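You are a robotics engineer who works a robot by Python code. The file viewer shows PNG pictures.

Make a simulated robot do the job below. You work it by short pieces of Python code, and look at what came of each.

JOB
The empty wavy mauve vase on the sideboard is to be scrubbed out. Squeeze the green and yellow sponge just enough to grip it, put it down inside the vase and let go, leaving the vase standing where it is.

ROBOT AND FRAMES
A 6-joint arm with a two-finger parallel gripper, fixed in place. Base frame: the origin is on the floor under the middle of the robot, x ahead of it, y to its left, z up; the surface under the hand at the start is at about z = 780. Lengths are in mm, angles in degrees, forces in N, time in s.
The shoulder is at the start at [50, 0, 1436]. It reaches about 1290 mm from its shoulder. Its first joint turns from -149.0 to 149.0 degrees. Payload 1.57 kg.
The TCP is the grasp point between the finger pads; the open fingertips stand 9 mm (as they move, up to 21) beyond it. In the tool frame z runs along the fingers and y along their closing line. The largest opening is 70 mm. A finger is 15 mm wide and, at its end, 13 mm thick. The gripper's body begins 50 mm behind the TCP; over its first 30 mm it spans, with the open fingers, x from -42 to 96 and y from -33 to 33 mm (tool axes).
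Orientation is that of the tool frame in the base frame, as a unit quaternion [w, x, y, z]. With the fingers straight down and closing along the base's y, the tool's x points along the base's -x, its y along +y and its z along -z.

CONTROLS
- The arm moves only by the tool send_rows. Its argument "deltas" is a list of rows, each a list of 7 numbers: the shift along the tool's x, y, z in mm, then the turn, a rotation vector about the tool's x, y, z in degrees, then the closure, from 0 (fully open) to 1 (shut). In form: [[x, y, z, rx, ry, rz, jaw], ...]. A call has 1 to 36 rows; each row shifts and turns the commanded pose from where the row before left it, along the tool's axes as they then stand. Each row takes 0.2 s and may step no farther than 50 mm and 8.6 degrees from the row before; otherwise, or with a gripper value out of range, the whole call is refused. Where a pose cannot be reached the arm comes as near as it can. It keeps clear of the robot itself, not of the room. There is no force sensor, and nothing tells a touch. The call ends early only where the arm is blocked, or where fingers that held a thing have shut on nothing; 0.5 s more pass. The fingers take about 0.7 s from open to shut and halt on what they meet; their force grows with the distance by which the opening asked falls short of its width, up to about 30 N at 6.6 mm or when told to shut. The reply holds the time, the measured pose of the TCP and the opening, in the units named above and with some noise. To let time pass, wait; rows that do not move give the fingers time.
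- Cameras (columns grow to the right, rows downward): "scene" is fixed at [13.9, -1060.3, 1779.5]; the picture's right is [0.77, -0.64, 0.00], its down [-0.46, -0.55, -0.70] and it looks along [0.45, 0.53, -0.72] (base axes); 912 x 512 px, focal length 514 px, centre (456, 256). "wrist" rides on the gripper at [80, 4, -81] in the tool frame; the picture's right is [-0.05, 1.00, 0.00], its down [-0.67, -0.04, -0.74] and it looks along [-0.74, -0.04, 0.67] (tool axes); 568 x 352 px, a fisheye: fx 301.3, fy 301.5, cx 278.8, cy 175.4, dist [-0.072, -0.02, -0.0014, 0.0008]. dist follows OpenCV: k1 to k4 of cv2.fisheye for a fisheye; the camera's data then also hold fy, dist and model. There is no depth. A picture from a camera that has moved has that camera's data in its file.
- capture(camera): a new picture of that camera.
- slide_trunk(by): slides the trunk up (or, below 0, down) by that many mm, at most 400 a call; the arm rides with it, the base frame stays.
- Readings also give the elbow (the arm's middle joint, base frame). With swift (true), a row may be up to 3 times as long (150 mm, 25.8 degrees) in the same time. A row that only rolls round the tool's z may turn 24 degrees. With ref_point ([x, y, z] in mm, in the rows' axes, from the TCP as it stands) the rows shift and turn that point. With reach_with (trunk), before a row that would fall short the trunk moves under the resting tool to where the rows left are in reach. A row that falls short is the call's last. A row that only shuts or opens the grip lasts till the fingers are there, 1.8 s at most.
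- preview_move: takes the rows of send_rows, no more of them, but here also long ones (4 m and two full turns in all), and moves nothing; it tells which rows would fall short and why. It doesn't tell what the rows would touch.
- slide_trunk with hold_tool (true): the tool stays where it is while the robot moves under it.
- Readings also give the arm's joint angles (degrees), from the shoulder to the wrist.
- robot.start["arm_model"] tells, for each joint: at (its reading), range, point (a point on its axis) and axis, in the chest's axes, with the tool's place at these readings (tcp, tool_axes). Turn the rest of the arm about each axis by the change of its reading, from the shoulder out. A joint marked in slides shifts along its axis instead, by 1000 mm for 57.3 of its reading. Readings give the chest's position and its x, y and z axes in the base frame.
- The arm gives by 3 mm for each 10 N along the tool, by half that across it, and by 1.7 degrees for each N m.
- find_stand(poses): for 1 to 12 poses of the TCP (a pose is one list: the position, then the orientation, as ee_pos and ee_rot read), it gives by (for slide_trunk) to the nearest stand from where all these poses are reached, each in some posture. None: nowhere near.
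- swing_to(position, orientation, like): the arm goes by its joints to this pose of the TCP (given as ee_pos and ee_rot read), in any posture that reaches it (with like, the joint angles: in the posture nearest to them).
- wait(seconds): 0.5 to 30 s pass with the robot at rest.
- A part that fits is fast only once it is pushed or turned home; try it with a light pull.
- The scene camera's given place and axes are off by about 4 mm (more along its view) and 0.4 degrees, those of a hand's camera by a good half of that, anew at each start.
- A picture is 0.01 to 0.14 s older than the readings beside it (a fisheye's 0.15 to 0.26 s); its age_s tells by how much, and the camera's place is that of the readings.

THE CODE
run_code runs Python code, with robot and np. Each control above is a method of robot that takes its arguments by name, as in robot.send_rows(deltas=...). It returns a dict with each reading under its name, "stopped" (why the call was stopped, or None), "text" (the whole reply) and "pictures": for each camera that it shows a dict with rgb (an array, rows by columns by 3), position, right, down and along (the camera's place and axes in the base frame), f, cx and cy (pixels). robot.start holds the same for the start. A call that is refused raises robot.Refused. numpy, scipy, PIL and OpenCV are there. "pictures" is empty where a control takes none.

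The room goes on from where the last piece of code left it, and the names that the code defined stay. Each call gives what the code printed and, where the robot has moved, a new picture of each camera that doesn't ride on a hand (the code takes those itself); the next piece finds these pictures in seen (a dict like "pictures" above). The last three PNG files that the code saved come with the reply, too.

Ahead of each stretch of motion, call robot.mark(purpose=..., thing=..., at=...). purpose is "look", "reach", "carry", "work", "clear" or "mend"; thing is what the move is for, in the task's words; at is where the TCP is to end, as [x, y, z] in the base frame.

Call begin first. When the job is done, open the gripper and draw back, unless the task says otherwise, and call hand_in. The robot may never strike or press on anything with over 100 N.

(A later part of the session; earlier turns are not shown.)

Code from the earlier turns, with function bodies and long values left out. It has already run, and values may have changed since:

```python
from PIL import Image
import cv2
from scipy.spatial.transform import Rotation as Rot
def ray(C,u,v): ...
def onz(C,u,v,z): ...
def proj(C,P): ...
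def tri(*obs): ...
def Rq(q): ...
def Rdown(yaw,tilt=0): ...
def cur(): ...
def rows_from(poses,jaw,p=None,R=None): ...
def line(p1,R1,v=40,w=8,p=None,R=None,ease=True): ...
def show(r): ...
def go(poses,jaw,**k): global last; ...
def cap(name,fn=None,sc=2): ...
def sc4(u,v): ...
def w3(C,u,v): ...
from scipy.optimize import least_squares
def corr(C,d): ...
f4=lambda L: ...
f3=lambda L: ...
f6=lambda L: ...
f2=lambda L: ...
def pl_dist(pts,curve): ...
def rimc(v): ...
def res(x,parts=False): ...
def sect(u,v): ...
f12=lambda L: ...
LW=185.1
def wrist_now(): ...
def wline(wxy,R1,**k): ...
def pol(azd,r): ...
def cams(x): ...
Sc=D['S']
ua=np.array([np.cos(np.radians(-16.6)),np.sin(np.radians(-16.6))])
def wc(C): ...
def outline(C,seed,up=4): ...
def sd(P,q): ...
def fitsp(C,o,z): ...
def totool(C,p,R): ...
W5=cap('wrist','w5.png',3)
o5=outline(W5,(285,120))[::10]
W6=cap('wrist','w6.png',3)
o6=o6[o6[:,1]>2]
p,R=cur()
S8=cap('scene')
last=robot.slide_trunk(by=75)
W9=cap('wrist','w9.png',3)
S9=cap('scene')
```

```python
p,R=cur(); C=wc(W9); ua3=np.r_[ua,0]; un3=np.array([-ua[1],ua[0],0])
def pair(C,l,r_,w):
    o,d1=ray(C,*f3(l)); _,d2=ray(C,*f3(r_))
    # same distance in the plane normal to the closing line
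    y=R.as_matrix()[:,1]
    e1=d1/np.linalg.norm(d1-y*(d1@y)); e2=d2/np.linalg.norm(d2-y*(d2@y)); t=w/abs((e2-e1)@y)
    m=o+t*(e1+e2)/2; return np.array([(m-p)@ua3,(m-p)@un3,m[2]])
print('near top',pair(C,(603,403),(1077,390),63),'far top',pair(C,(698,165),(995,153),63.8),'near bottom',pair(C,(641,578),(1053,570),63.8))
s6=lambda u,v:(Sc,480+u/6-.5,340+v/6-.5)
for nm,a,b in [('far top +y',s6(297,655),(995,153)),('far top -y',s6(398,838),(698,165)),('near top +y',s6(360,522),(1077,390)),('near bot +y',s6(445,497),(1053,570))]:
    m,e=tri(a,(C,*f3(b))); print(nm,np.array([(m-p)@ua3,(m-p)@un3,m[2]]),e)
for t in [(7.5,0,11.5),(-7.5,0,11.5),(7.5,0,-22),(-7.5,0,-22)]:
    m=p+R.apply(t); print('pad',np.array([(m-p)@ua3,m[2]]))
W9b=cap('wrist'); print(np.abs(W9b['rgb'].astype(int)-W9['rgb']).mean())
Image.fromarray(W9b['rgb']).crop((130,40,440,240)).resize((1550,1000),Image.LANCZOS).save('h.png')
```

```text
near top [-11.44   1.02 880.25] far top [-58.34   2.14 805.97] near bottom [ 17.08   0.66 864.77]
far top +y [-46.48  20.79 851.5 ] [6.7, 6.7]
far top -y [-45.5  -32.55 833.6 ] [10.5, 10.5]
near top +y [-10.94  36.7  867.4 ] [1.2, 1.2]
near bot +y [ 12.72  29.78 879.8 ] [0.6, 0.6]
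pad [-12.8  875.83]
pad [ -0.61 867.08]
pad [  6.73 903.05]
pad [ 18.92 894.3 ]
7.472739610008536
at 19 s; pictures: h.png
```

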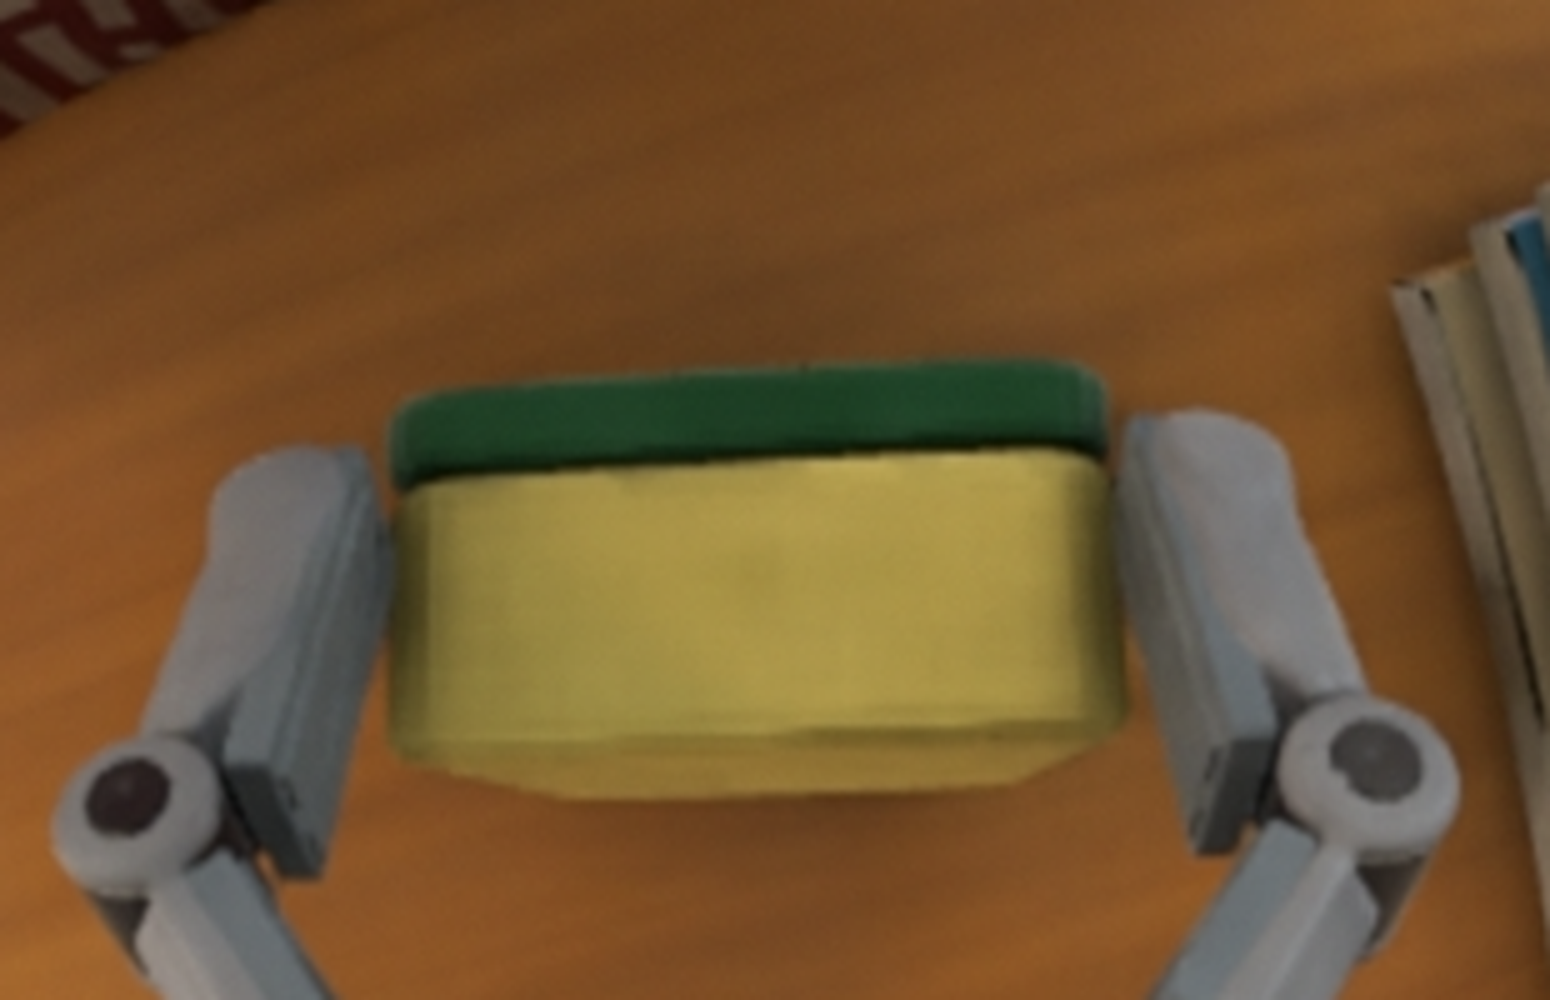

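```python
ims=[]
for i in range(4):
    r=robot.capture(camera='wrist'); Wt=r['pictures']['wrist']; ims.append(Wt['rgb'][40:240,130:440]); print(r.get('time_s'),r.get('width'))
    import time; time.sleep(0.15)
W10=Wt; S10=cap('scene')
Image.fromarray(np.vstack([np.hstack(ims[:2]),np.hstack(ims[2:])])).resize((1240,800),Image.LANCZOS).save('h.png')
Image.fromarray(W10['rgb']).resize((1704,1056),Image.LANCZOS).save('w10.png')
Image.fromarray(S10['rgb']).crop((480,340,660,512)).resize((1080,1032),Image.LANCZOS).save('s10.png')
```

```text
None None
None None
None None
None None
at 19 s; pictures: h.png, w10.png, s10.png
```

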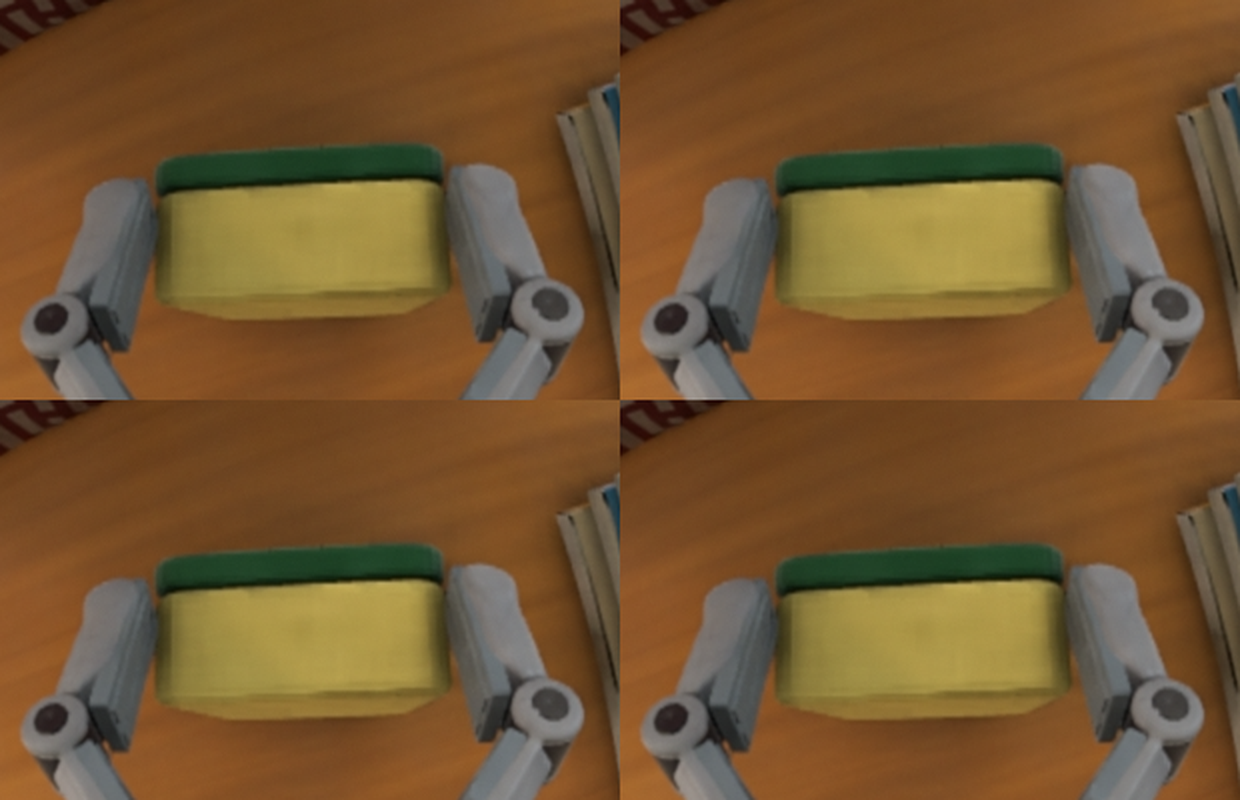

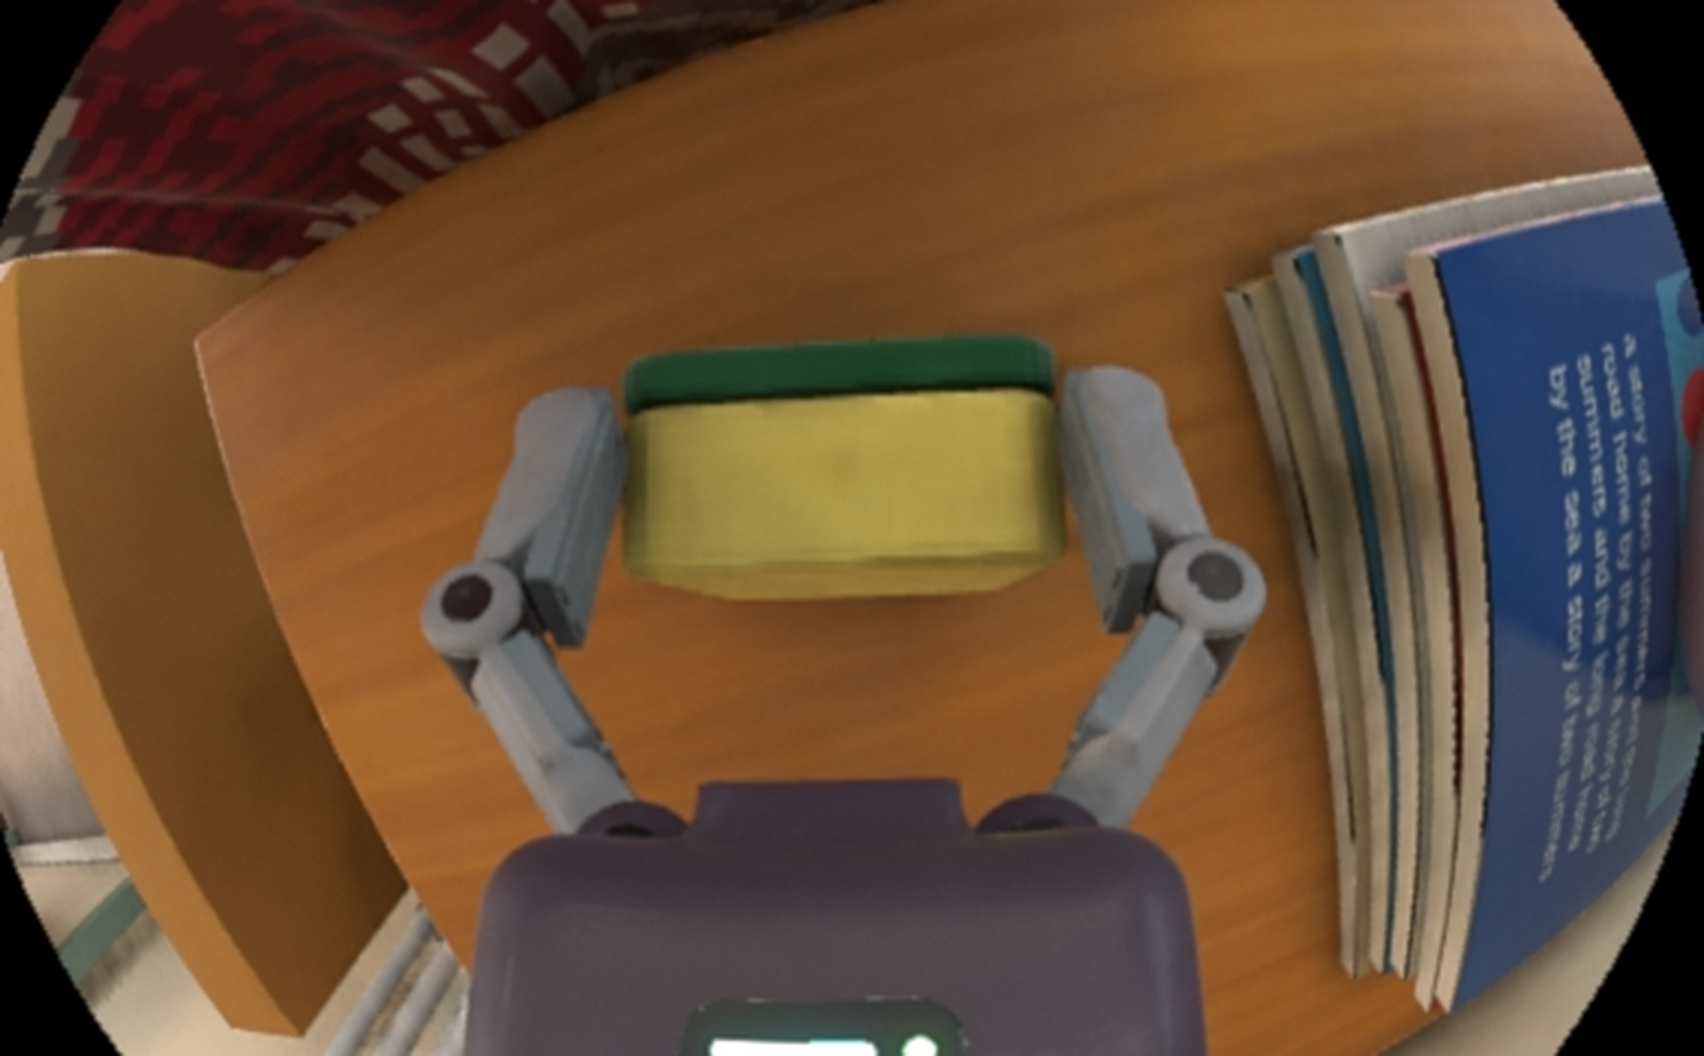

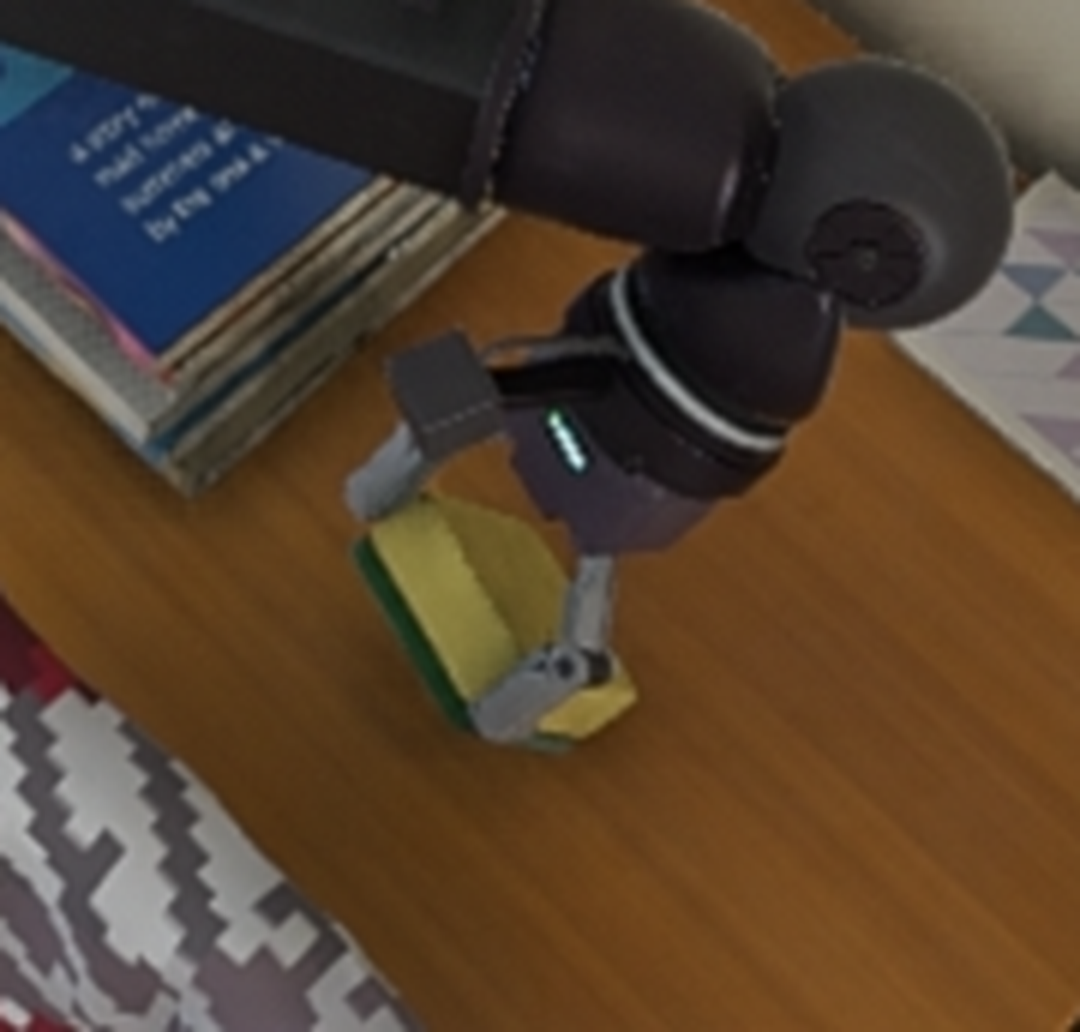

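```python
from scipy.spatial import ConvexHull
def rbox(Ln=94,Wd=63.8,T=32,r=8.7):
    pts=[]
    for sx,sy,a0 in [(1,1,0),(-1,1,90),(-1,-1,180),(1,-1,270)]:
        for a in np.radians(np.linspace(a0,a0+90,7)): pts.append([sx*(Ln/2-r)+r*np.cos(a),sy*(Wd/2-r)+r*np.sin(a)])
    pts=np.array(pts); return np.r_[np.c_[pts,np.full(len(pts),T/2)],np.c_[pts,np.full(len(pts),-T/2)]]
def spw(q): return Rot.from_euler('ZYX',q[3:6],degrees=True).apply(rbox(T=q[6]))+q[:3]
def hd(C,P,pts):
    h=ConvexHull(proj(C,P)); return (np.c_[pts,np.ones(len(pts))]@h.equations.T).max(1)
f5=lambda L:np.array([(130+u/5-.5,40+v/5-.5) for u,v in L]); g6=lambda L:np.array([(480+u/6-.5,340+v/6-.5) for u,v in L])
pw=f5([(389,430),(400,403),(450,387),(600,376),(800,365),(1000,358),(1075,362),(1103,385),(1110,430),(1122,620),(1127,700),(1070,752),(1015,781),(900,790),(750,797),(600,800),(480,781),(400,755),(387,700),(390,600)])
ps=g6([(352,548),(385,615),(430,690),(460,728),(540,749),(565,751),(605,728),(637,695),(620,655),(555,560),(525,523),(480,505),(440,492)])
C=wc(W10)
def rs(q): return np.r_[hd(C,spw(q),pw),hd(Sc,spw(q),ps+q[7:9]),q[7:9]/1.5]
s=least_squares(rs,[440,-868,830,-16.6,-120,32,0,0]); q10=s.x; print(q10,np.abs(s.fun).max())
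Rs=Rot.from_euler('ZYX',q10[3:6],degrees=True); T=q10[6]
for nm,t in [('top green',(47,0,T/2)),('top yellow',(47,0,-T/2)),('low green',(-47,0,T/2)),('low yellow',(-47,0,-T/2)),('c',(0,0,0))]:
    m=q10[:3]+Rs.apply(t); print(nm,np.array([(m-p)@ua3,(m-p)@un3,m[2]]))
for t in [(7.5,0,11.5),(-7.5,0,11.5),(7.5,0,-22),(-7.5,0,-22)]:
    print('pad in sponge frame',Rs.inv().apply(p+R.apply(t)-q10[:3]))
```

```text
[ 425.01 -860.53  834.43   -0.82 -107.13  -14.12   34.41   -2.35] 9.004521441334475
top green [-18.22  -0.53 874.44]
top yellow [ 14.75   0.06 884.26]
low green [  8.42   6.99 784.61]
low yellow [ 41.39   7.58 794.43]
c [ 11.59   3.53 834.43]
pad in sponge frame [46.76  0.39 11.6 ]
pad in sponge frame [34.94 -0.68  2.42]
pad in sponge frame [ 67.23   1.61 -14.89]
pad in sponge frame [ 55.41   0.55 -24.07]
at 19 s; pictures: none, as the robot has not moved
```

```python
def Rsp(q): return Rot.from_euler('ZXY',q[3:6],degrees=True)
def spw(q): return Rsp(q).apply(rbox(T=q[6]))+q[:3]
def rep(q):
    Rs=Rsp(q); T=q[6]; p,R=cur()
    for nm,t in [('top green',(47,0,T/2)),('top yellow',(47,0,-T/2)),('low green',(-47,0,T/2)),('low yellow',(-47,0,-T/2)),('c',(0,0,0))]:
        m=q[:3]+Rs.apply(t); print('  ',nm,np.array([(m-p)@ua3,(m-p)@un3,m[2]]),'tool',R.inv().apply(m-p))
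    print('   pad in sponge frame',[Rs.inv().apply(p+R.apply(t)-q[:3]) for t in [(7.5,0,11.5),(-7.5,0,11.5)]])
for ws,ss in ((1,1),(1,.01),(.01,1)):
    s=least_squares(lambda q:np.r_[ws*hd(C,spw(q),pw),ss*hd(Sc,spw(q),ps+q[7:9]),q[7:9]/1.5,(q[6]-32)/2],[440,-868,830,-16.6,0,-120,32,0,0]); print(s.x,np.abs(s.fun).max()); rep(s.x)
print(r['text'])
```

```text
[ 421.5  -861.14  831.78  -14.79    1.78 -102.3    34.32   -5.14    3.11] 6.858482188320863
   top green [-18.33  -0.22 874.03] tool [10.95 -0.17 16.19]
   top yellow [ 15.19   0.61 881.34] tool [-12.03   0.57  -9.29]
   low green [  1.59   3.26 782.23] tool [-58.77   3.21  79.15]
   low yellow [ 35.12   4.1  789.54] tool [-81.75   3.96  53.66]
   c [  8.39   1.94 831.78] tool [-35.4    1.89  34.93]
   pad in sponge frame [array([47.58,  0.07, 11.37]), array([36.45, -0.55,  1.32])]
[ 423.76 -862.86  832.58  -15.67   -0.01 -105.87   34.2    -0.01    0.01] 3.9472898104328635
   top green [-18.25   0.47 873.11] tool [10.34  0.52 16.89]
   top yellow [ 14.64   1.01 882.46] tool [-10.93   0.97  -9.89]
   low green [  7.46   0.87 782.69] tool [-63.26   0.81  75.36]
   low yellow [ 40.35   1.41 792.05] tool [-84.54   1.25  48.58]
   c [ 11.05   0.94 832.58] tool [-37.1    0.89  32.74]
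   pad in sponge frame [array([48.13, -0.59, 11.12]), array([36.39, -0.75,  1.79])]
[ 434.97 -863.21  836.58  -13.96   -0.81 -125.99   31.67   -0.05    0.07] 0.7499799011808364
   top green [-18.51   2.35 865.31] tool [ 6.    2.39 23.38]
   top yellow [  7.07   3.79 883.91] tool [-3.94  3.77 -6.66]
   low green [ 36.71   3.82 789.25] tool [-83.21   3.67  52.97]
   low yellow [ 62.3    5.26 807.86] tool [-93.15   5.05  22.93]
   c [ 21.89   3.8  836.58] tool [-43.58   3.72  23.16]
   pad in sponge frame [array([52.2 , -2.79,  5.14]), array([37.96, -3.19,  0.43])]
taken
at 19 s; pictures: none, as the robot has not moved
```

```python
robot.mark(purpose='mend',thing='green and yellow sponge',at=[413,-860,881])
last=robot.send_rows(deltas=[[0,0,0,0,0,0,0.2]]); show(last)
Wa=cap('wrist')
last=robot.wait(seconds=1.5); show(last)
W11=cap('wrist'); S11=cap('scene')
Image.fromarray(Wa['rgb']).crop((130,40,440,240)).resize((775,500),Image.LANCZOS).save('h.png')
Image.fromarray(W11['rgb']).crop((130,40,440,240)).resize((1550,1000),Image.LANCZOS).save('w11.png')
Image.fromarray(S11['rgb']).crop((480,340,660,512)).resize((1080,1032),Image.LANCZOS).save('s11.png')
```

```text
{'stopped': None, 'time_s': 20.5, 'ee_pos': [413.1, -860.1, 880.7], 'ee_rot': [-0.303, 0.136, 0.942, 0.044], 'width': 56.0, 'joint angles': [62.3, 0.0, 15.1, 15.1, -27.3, -113.9, -51.8], 'chest position': [-0.5, -0.3, 1031.7]}
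{'stopped': None, 'time_s': 22.0, 'ee_pos': [414.2, -859.1, 880.5], 'ee_rot': [-0.302, 0.136, 0.943, 0.043], 'width': 56.0, 'joint angles': [62.3, 0.0, 15.0, 15.0, -27.2, -113.9, -51.7], 'chest position': [-0.4, -0.2, 1031.7]}
at 22 s; pictures: scene, h.png, w11.png, s11.png
```

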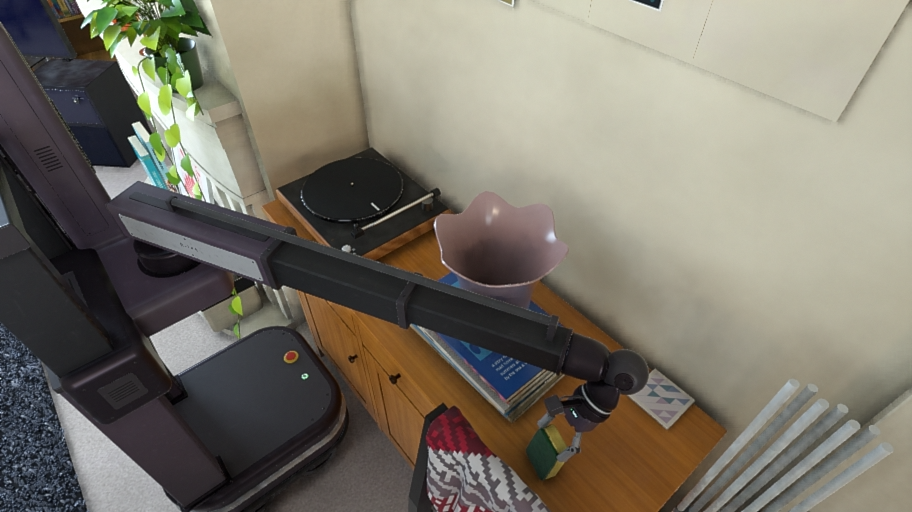

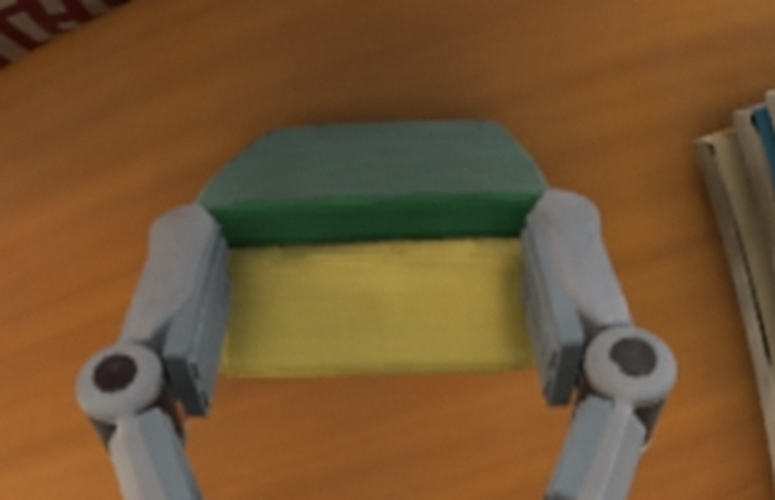

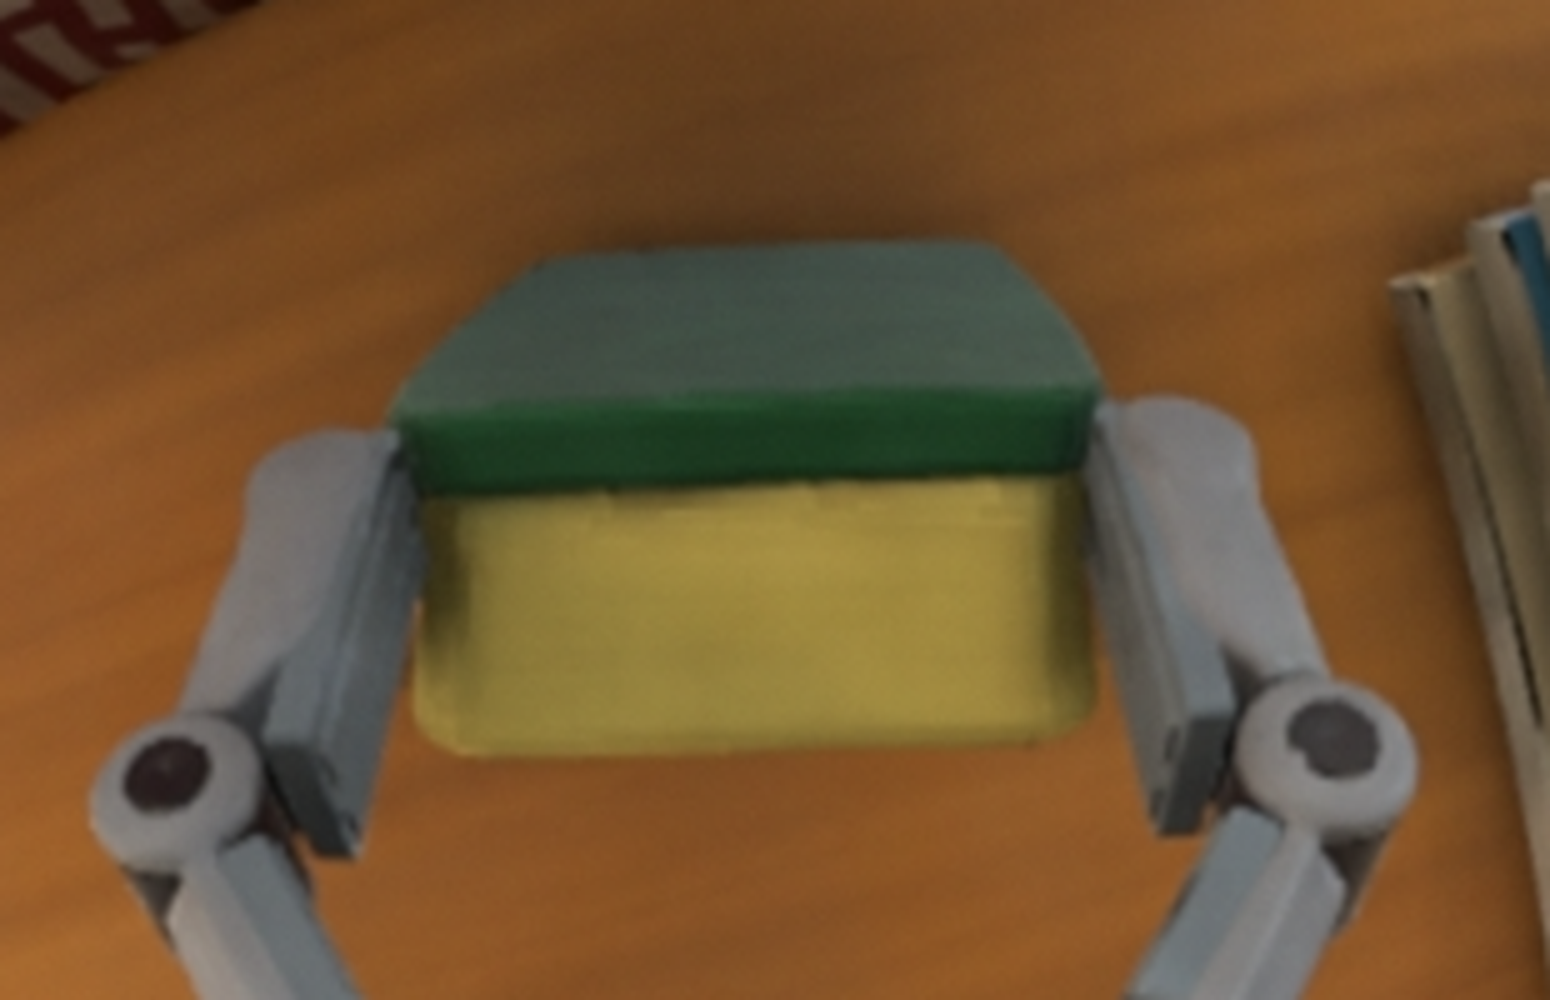

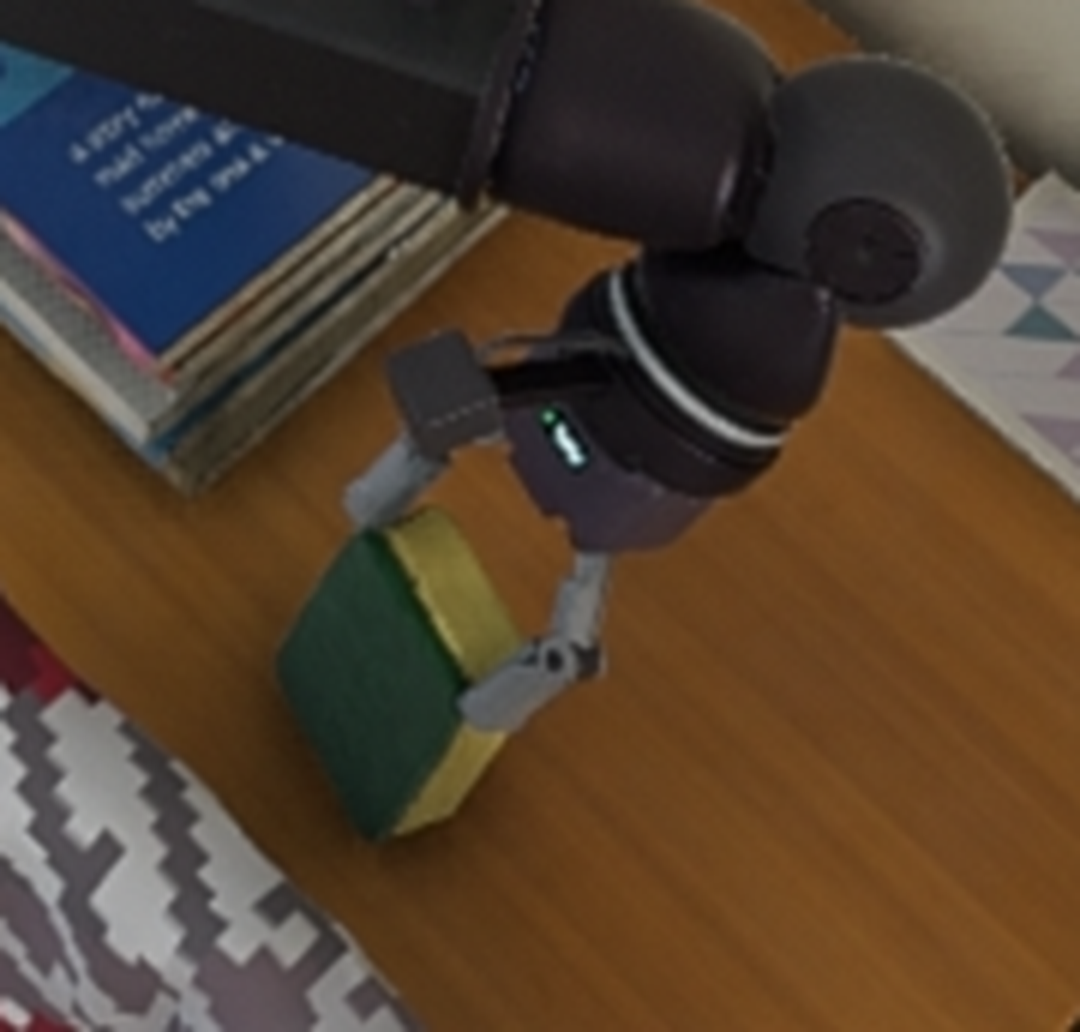

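```python
a=[];b=[]
for i in range(4):
    if i: last=robot.wait(seconds=0.6)
    Wt=cap('wrist'); St=cap('scene'); a.append(Wt['rgb'][40:240,150:410]); b.append(cv2.resize(St['rgb'][400:500,505:605],(260,260),interpolation=cv2.INTER_CUBIC))
Image.fromarray(np.vstack([np.hstack(a),np.hstack(b)])).resize((1560,690),Image.LANCZOS).save('h.png'); show(last)
```

```text
{'stopped': None, 'time_s': 23.8, 'ee_pos': [414.2, -859.1, 880.5], 'ee_rot': [-0.303, 0.136, 0.942, 0.044], 'width': 56.0, 'joint angles': [62.3, 0.0, 15.0, 15.0, -27.2, -113.9, -51.7], 'chest position': [-0.4, -0.2, 1031.7]}
at 24 s; pictures: scene, h.png
```

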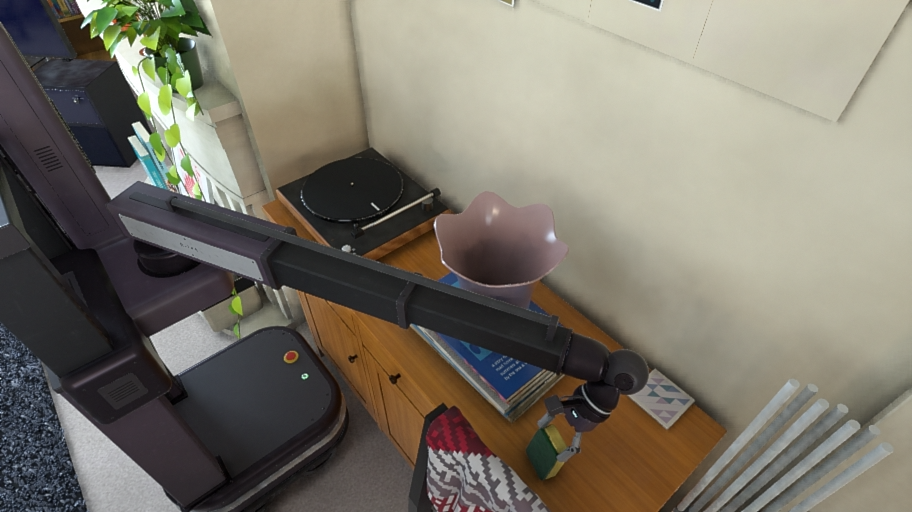

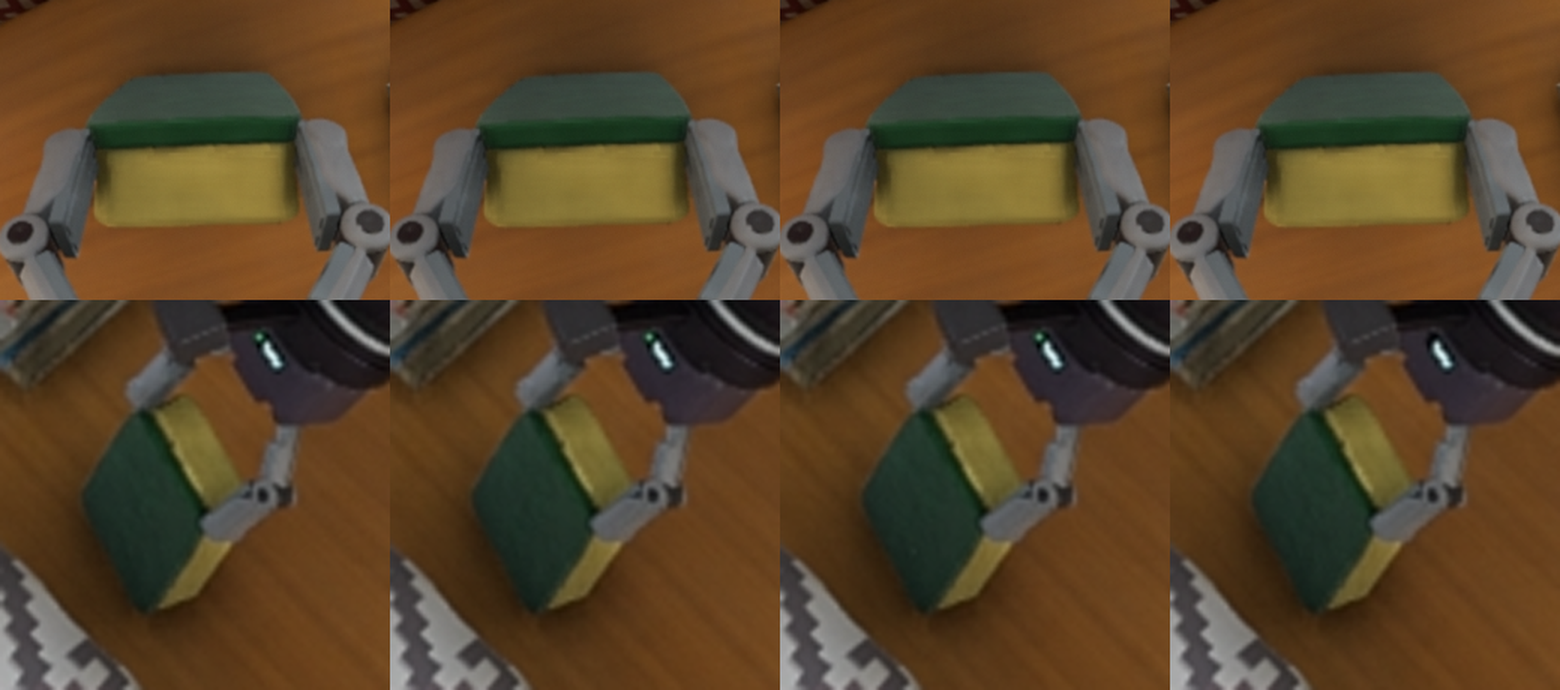

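```python
pw=f5([(470,322),(510,281),(550,257),(650,249),(800,243),(950,239),(990,245),(1025,280),(1050,312),(1090,725),(1040,742),(900,749),(750,754),(600,757),(470,757),(425,738)])
ps=g6([(275,668),(300,722),(330,780),(358,830),(378,841),(415,832),(455,813),(480,775),(515,630),(480,570),(447,518),(428,505),(395,517),(350,545),(315,600),(290,635)])
C=wc(W11)
for ws,ss in ((1,1),(1,.01),(.01,1)):
    s=least_squares(lambda q:np.r_[ws*hd(C,spw(q),pw),ss*hd(Sc,spw(q),ps+q[7:9]),q[7:9]/1.5,(q[6]-32)/1],[405,-858,830,-16.6,0,-75,32,0,0],loss='soft_l1'); print(s.x,np.abs(s.fun).max()); rep(s.x)
    if ws==ss: q11=s.x
```

```text
[ 403.84 -856.07  824.96  -16.56    0.46  -77.53   30.61    0.36    1.41] 1.3852292352173592
   top green [-15.59  -0.45 874.15] tool [ 8.97 -0.41 14.25]
   top yellow [ 14.3   -0.38 867.54] tool [-19.17  -0.43   2.19]
   low green [-35.89   0.27 782.37] tool [-28.05   0.33 100.65]
   low yellow [ -6.     0.35 775.76] tool [-56.19   0.31  88.59]
   c [-10.8   -0.05 824.96] tool [-23.61  -0.05  51.42]
   pad in sponge frame [array([48.95,  0.43, 12.88]), array([43.04,  0.39, -0.91])]
[ 403.95 -856.23  823.47  -16.62    0.6   -77.76   31.64    0.      0.  ] 0.5212625131013056
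   top green [-16.14  -0.69 872.76] tool [ 8.6  -0.65 15.7 ]
   top yellow [ 14.78  -0.63 866.05] tool [-20.43  -0.68   3.12]
   low green [-36.07   0.28 780.9 ] tool [-28.77   0.33 101.95]
   low yellow [ -5.15   0.33 774.19] tool [-57.8    0.3   89.37]
   c [-10.65  -0.18 823.47] tool [-24.6   -0.18  52.54]
   pad in sponge frame [array([50.41,  0.69, 13.14]), array([44.45,  0.64, -0.62])]
[ 407.96 -852.19  817.54  -15.01    1.42  -79.94   31.86   -0.03    0.03] 1.0512859806992765
   top green [-15.39   3.41 866.59] tool [ 4.39  3.45 20.27]
   top yellow [ 15.97   4.42 861.02] tool [-24.34   4.37   6.51]
   low green [-31.87   5.25 774.06] tool [-36.18   5.29 105.05]
   low yellow [ -0.51   6.26 768.5 ] tool [-64.9    6.21  91.28]
   c [ -7.95   4.84 817.54] tool [-30.26   4.83  55.78]
   pad in sponge frame [array([56.32, -3.29, 15.05]), array([49.85, -3.81,  1.53])]
at 24 s; pictures: none, as the robot has not moved
```

```python
p,R=cur(); B2=26.5
tcp=p[:2]+ua*18.9; wxy=tcp+ua*LW*np.sin(np.radians(B2))
P=wline(wxy,Rdown(163.5,B2),v=10,w=2.0); print(len(P),P[-1][0])
robot.mark(purpose='mend',thing='green and yellow sponge',at=[float(v) for v in P[-1][0].round()])
go(P,0.12); r12=last
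W12=cap('wrist'); S12=cap('scene')
Image.fromarray(W12['rgb']).crop((130,20,440,240)).resize((1550,1100),Image.LANCZOS).save('w12.png')
Image.fromarray(S12['rgb']).crop((480,340,660,512)).resize((1080,1032),Image.LANCZOS).save('s12.png')
```

```text
7 [ 432.27 -864.64  866.15]
{'stopped': None, 'time_s': 25.6, 'ee_pos': [432.7, -865.1, 866.4], 'ee_rot': [-0.229, 0.14, 0.963, 0.033], 'width': 61.6, 'joint angles': [62.5, 0.0, 15.0, 15.0, -19.9, -108.2, -49.2], 'chest position': [-0.5, -0.1, 1031.5]}
at 26 s; pictures: scene, w12.png, s12.png
```

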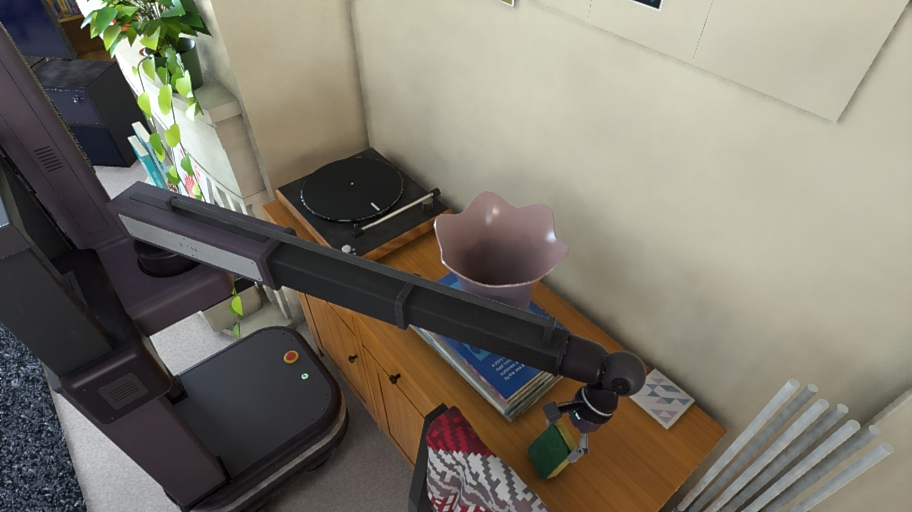

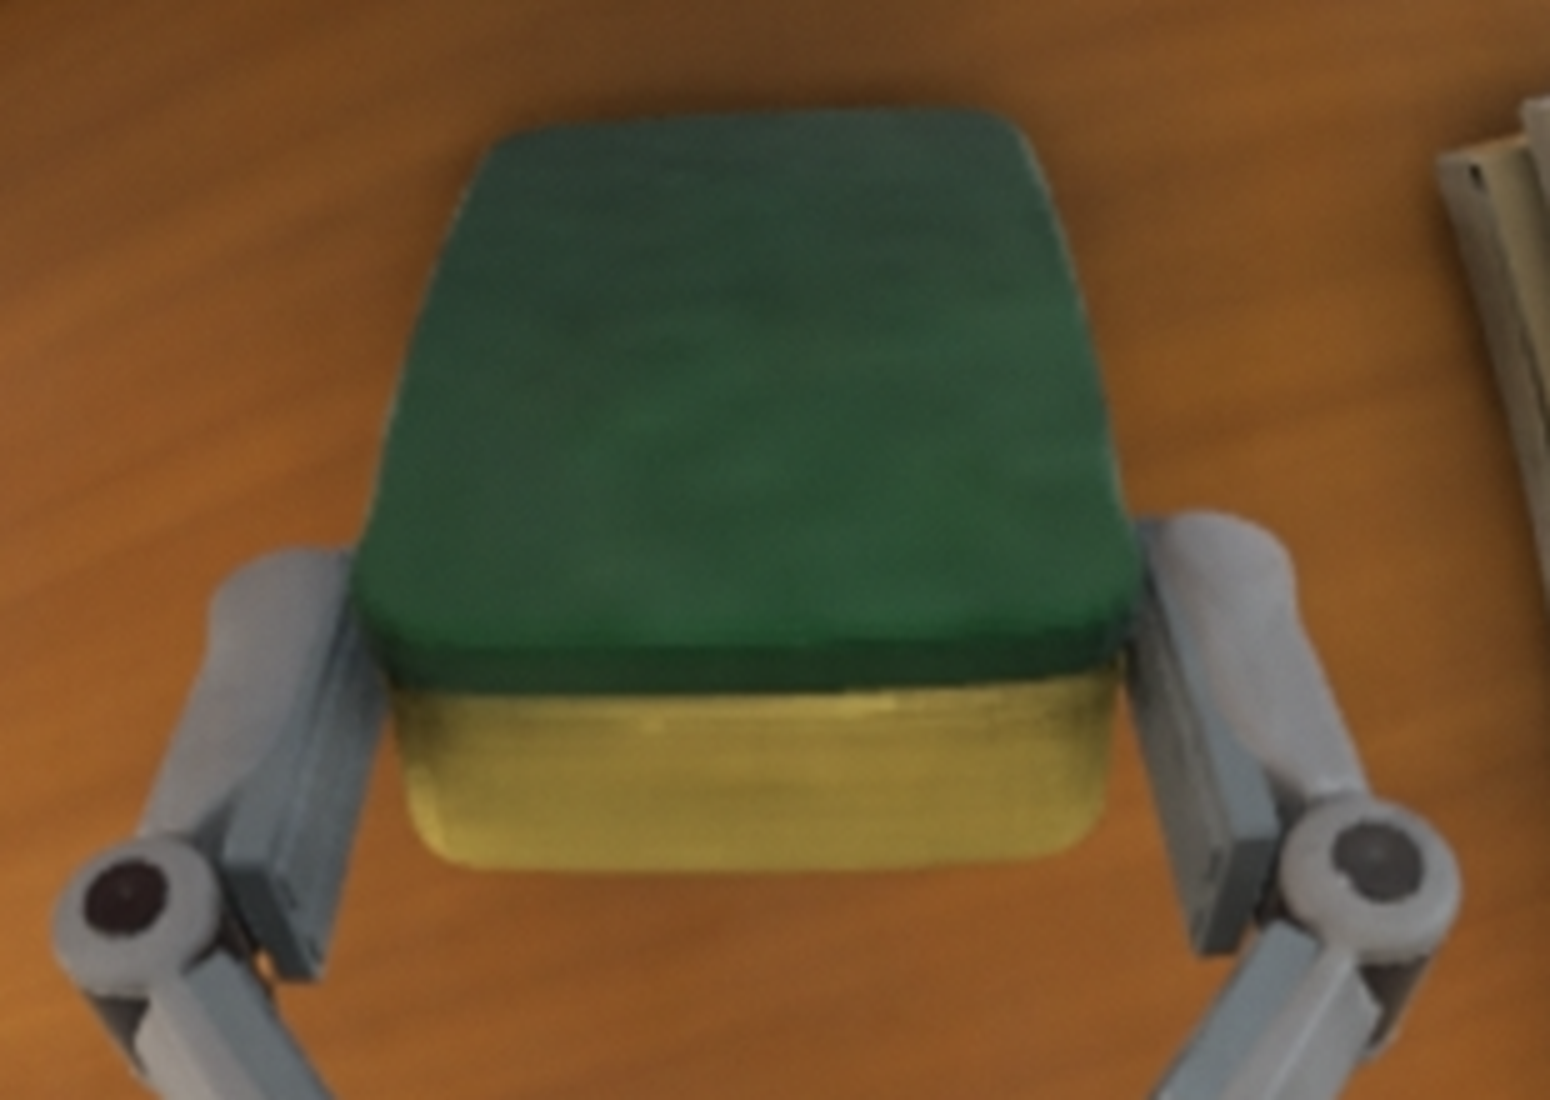

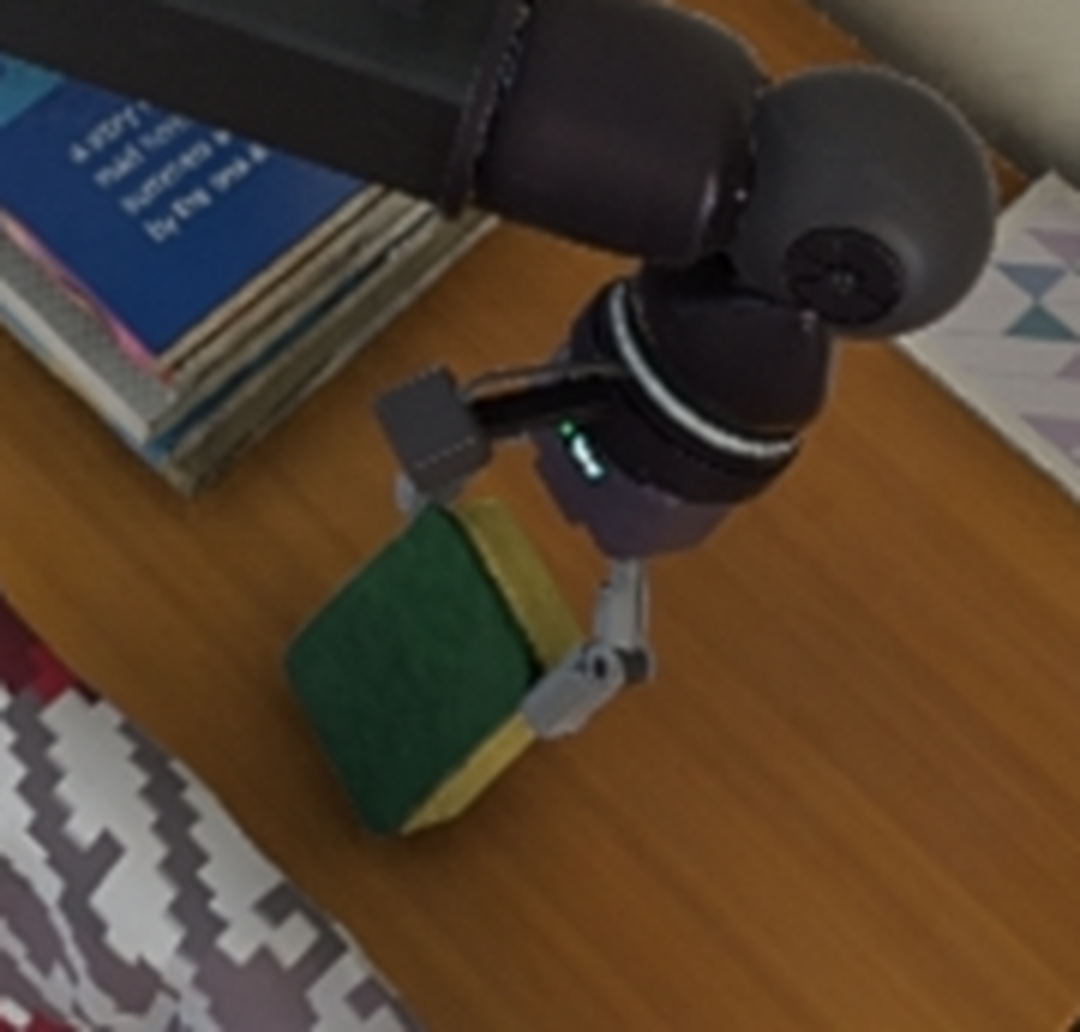

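```python
h5=lambda L:np.array([(130+u/5-.5,20+v/5-.5) for u,v in L])
pw=h5([(355,565),(375,490),(395,390),(425,280),(460,195),(497,140),(550,124),(700,113),(850,106),(970,107),(1020,130),(1055,200),(1085,310),(1108,420),(1128,510),(1105,800),(1070,848),(900,864),(750,870),(600,872),(470,867),(420,835)])
ps=g6([(282,660),(305,715),(335,775),(362,822),(385,837),(420,831),(460,815),(500,777),(575,625),(540,565),(503,508),(480,499),(390,542),(345,587),(305,630)])
C=wc(W12)
for ws,ss in ((1,1),(1,.01)):
    s=least_squares(lambda q:np.r_[ws*hd(C,spw(q),pw),ss*hd(Sc,spw(q),ps+q[7:9]),q[7:9]/1.5,(q[6]-32)/1],[415,-858,830,-16.6,0,-63,32,0,0],loss='soft_l1'); print(s.x,np.abs(s.fun).max()); rep(s.x)
```

```text
[ 416.03 -859.88  822.12  -16.87    0.7   -61.55   29.06    0.94    0.76] 3.115160390862542
   top green [ -7.85  -0.39 870.36] tool [ 8.79 -0.39 -0.  ]
   top yellow [ 17.7   -0.34 856.52] tool [-20.25  -0.36   0.86]
   low green [-52.63   0.83 787.72] tool [11.58  0.94 93.94]
   low yellow [-27.08   0.88 773.88] tool [-17.46   0.96  94.81]
   c [-17.46   0.25 822.12] tool [-4.33  0.29 47.4 ]
   pad in sponge frame [array([35.53,  0.22, 12.89]), array([35.98,  0.21, -2.1 ])]
[ 416.13 -859.9   821.74  -16.94    0.66  -61.6    29.48    0.      0.  ] 3.161402459939751
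   top green [ -7.98  -0.37 870.09] tool [ 8.78 -0.36  0.3 ]
   top yellow [ 17.96  -0.36 856.06] tool [-20.69  -0.37   1.15]
   low green [-52.69   0.85 787.41] tool [11.5   0.96 94.25]
   low yellow [-26.75   0.86 773.38] tool [-17.97   0.95  95.1 ]
   c [-17.37   0.25 821.74] tool [-4.6   0.29 47.7 ]
   pad in sponge frame [array([35.84,  0.2 , 13.13]), array([36.27,  0.22, -1.86])]
at 26 s; pictures: none, as the robot has not moved
```

```python
J=0.22
robot.mark(purpose='carry',thing='green and yellow sponge',at=[535,-598,972])
last=robot.send_rows(deltas=[[0,0,0,0,0,0,J]]); show(last)
Wa=cap('wrist')
last=robot.slide_trunk(by=17); show(last)
go(wline(pol(-65.2,1005),Rdown(163.5,27),v=16,w=3),J)
W13=cap('wrist'); S13=cap('scene')
Image.fromarray(np.hstack([Wa['rgb'][20:240,130:440],W13['rgb'][20:240,130:440]])).resize((1550,550),Image.LANCZOS).save('w13.png')
Image.fromarray(S13['rgb']).crop((460,340,640,512)).resize((1080,1032),Image.LANCZOS).save('s13.png')
```

```text
{'stopped': None, 'time_s': 26.2, 'ee_pos': [432.8, -865.1, 866.4], 'ee_rot': [-0.229, 0.14, 0.963, 0.033], 'width': 52.0, 'joint angles': [62.5, 0.0, 15.0, 15.0, -19.9, -108.2, -49.1], 'chest position': [-0.5, -0.1, 1031.5]}
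{'stopped': None, 'time_s': 26.9, 'ee_pos': [432.1, -865.7, 883.1], 'ee_rot': [-0.229, 0.14, 0.963, 0.033], 'width': 51.6, 'joint angles': [62.5, 0.0, 15.0, 15.0, -19.8, -108.2, -49.1], 'chest position': [-0.9, -1.1, 1048.9]}
{'stopped': None, 'time_s': 28.3, 'ee_pos': [390.5, -888.1, 883.7], 'ee_rot': [-0.234, 0.141, 0.961, 0.033], 'width': 51.6, 'joint angles': [65.1, 0.0, 15.0, 15.0, -21.3, -107.5, -51.7], 'chest position': [-0.0, -0.5, 1047.9]}
at 28 s; pictures: scene, w13.png, s13.png
```

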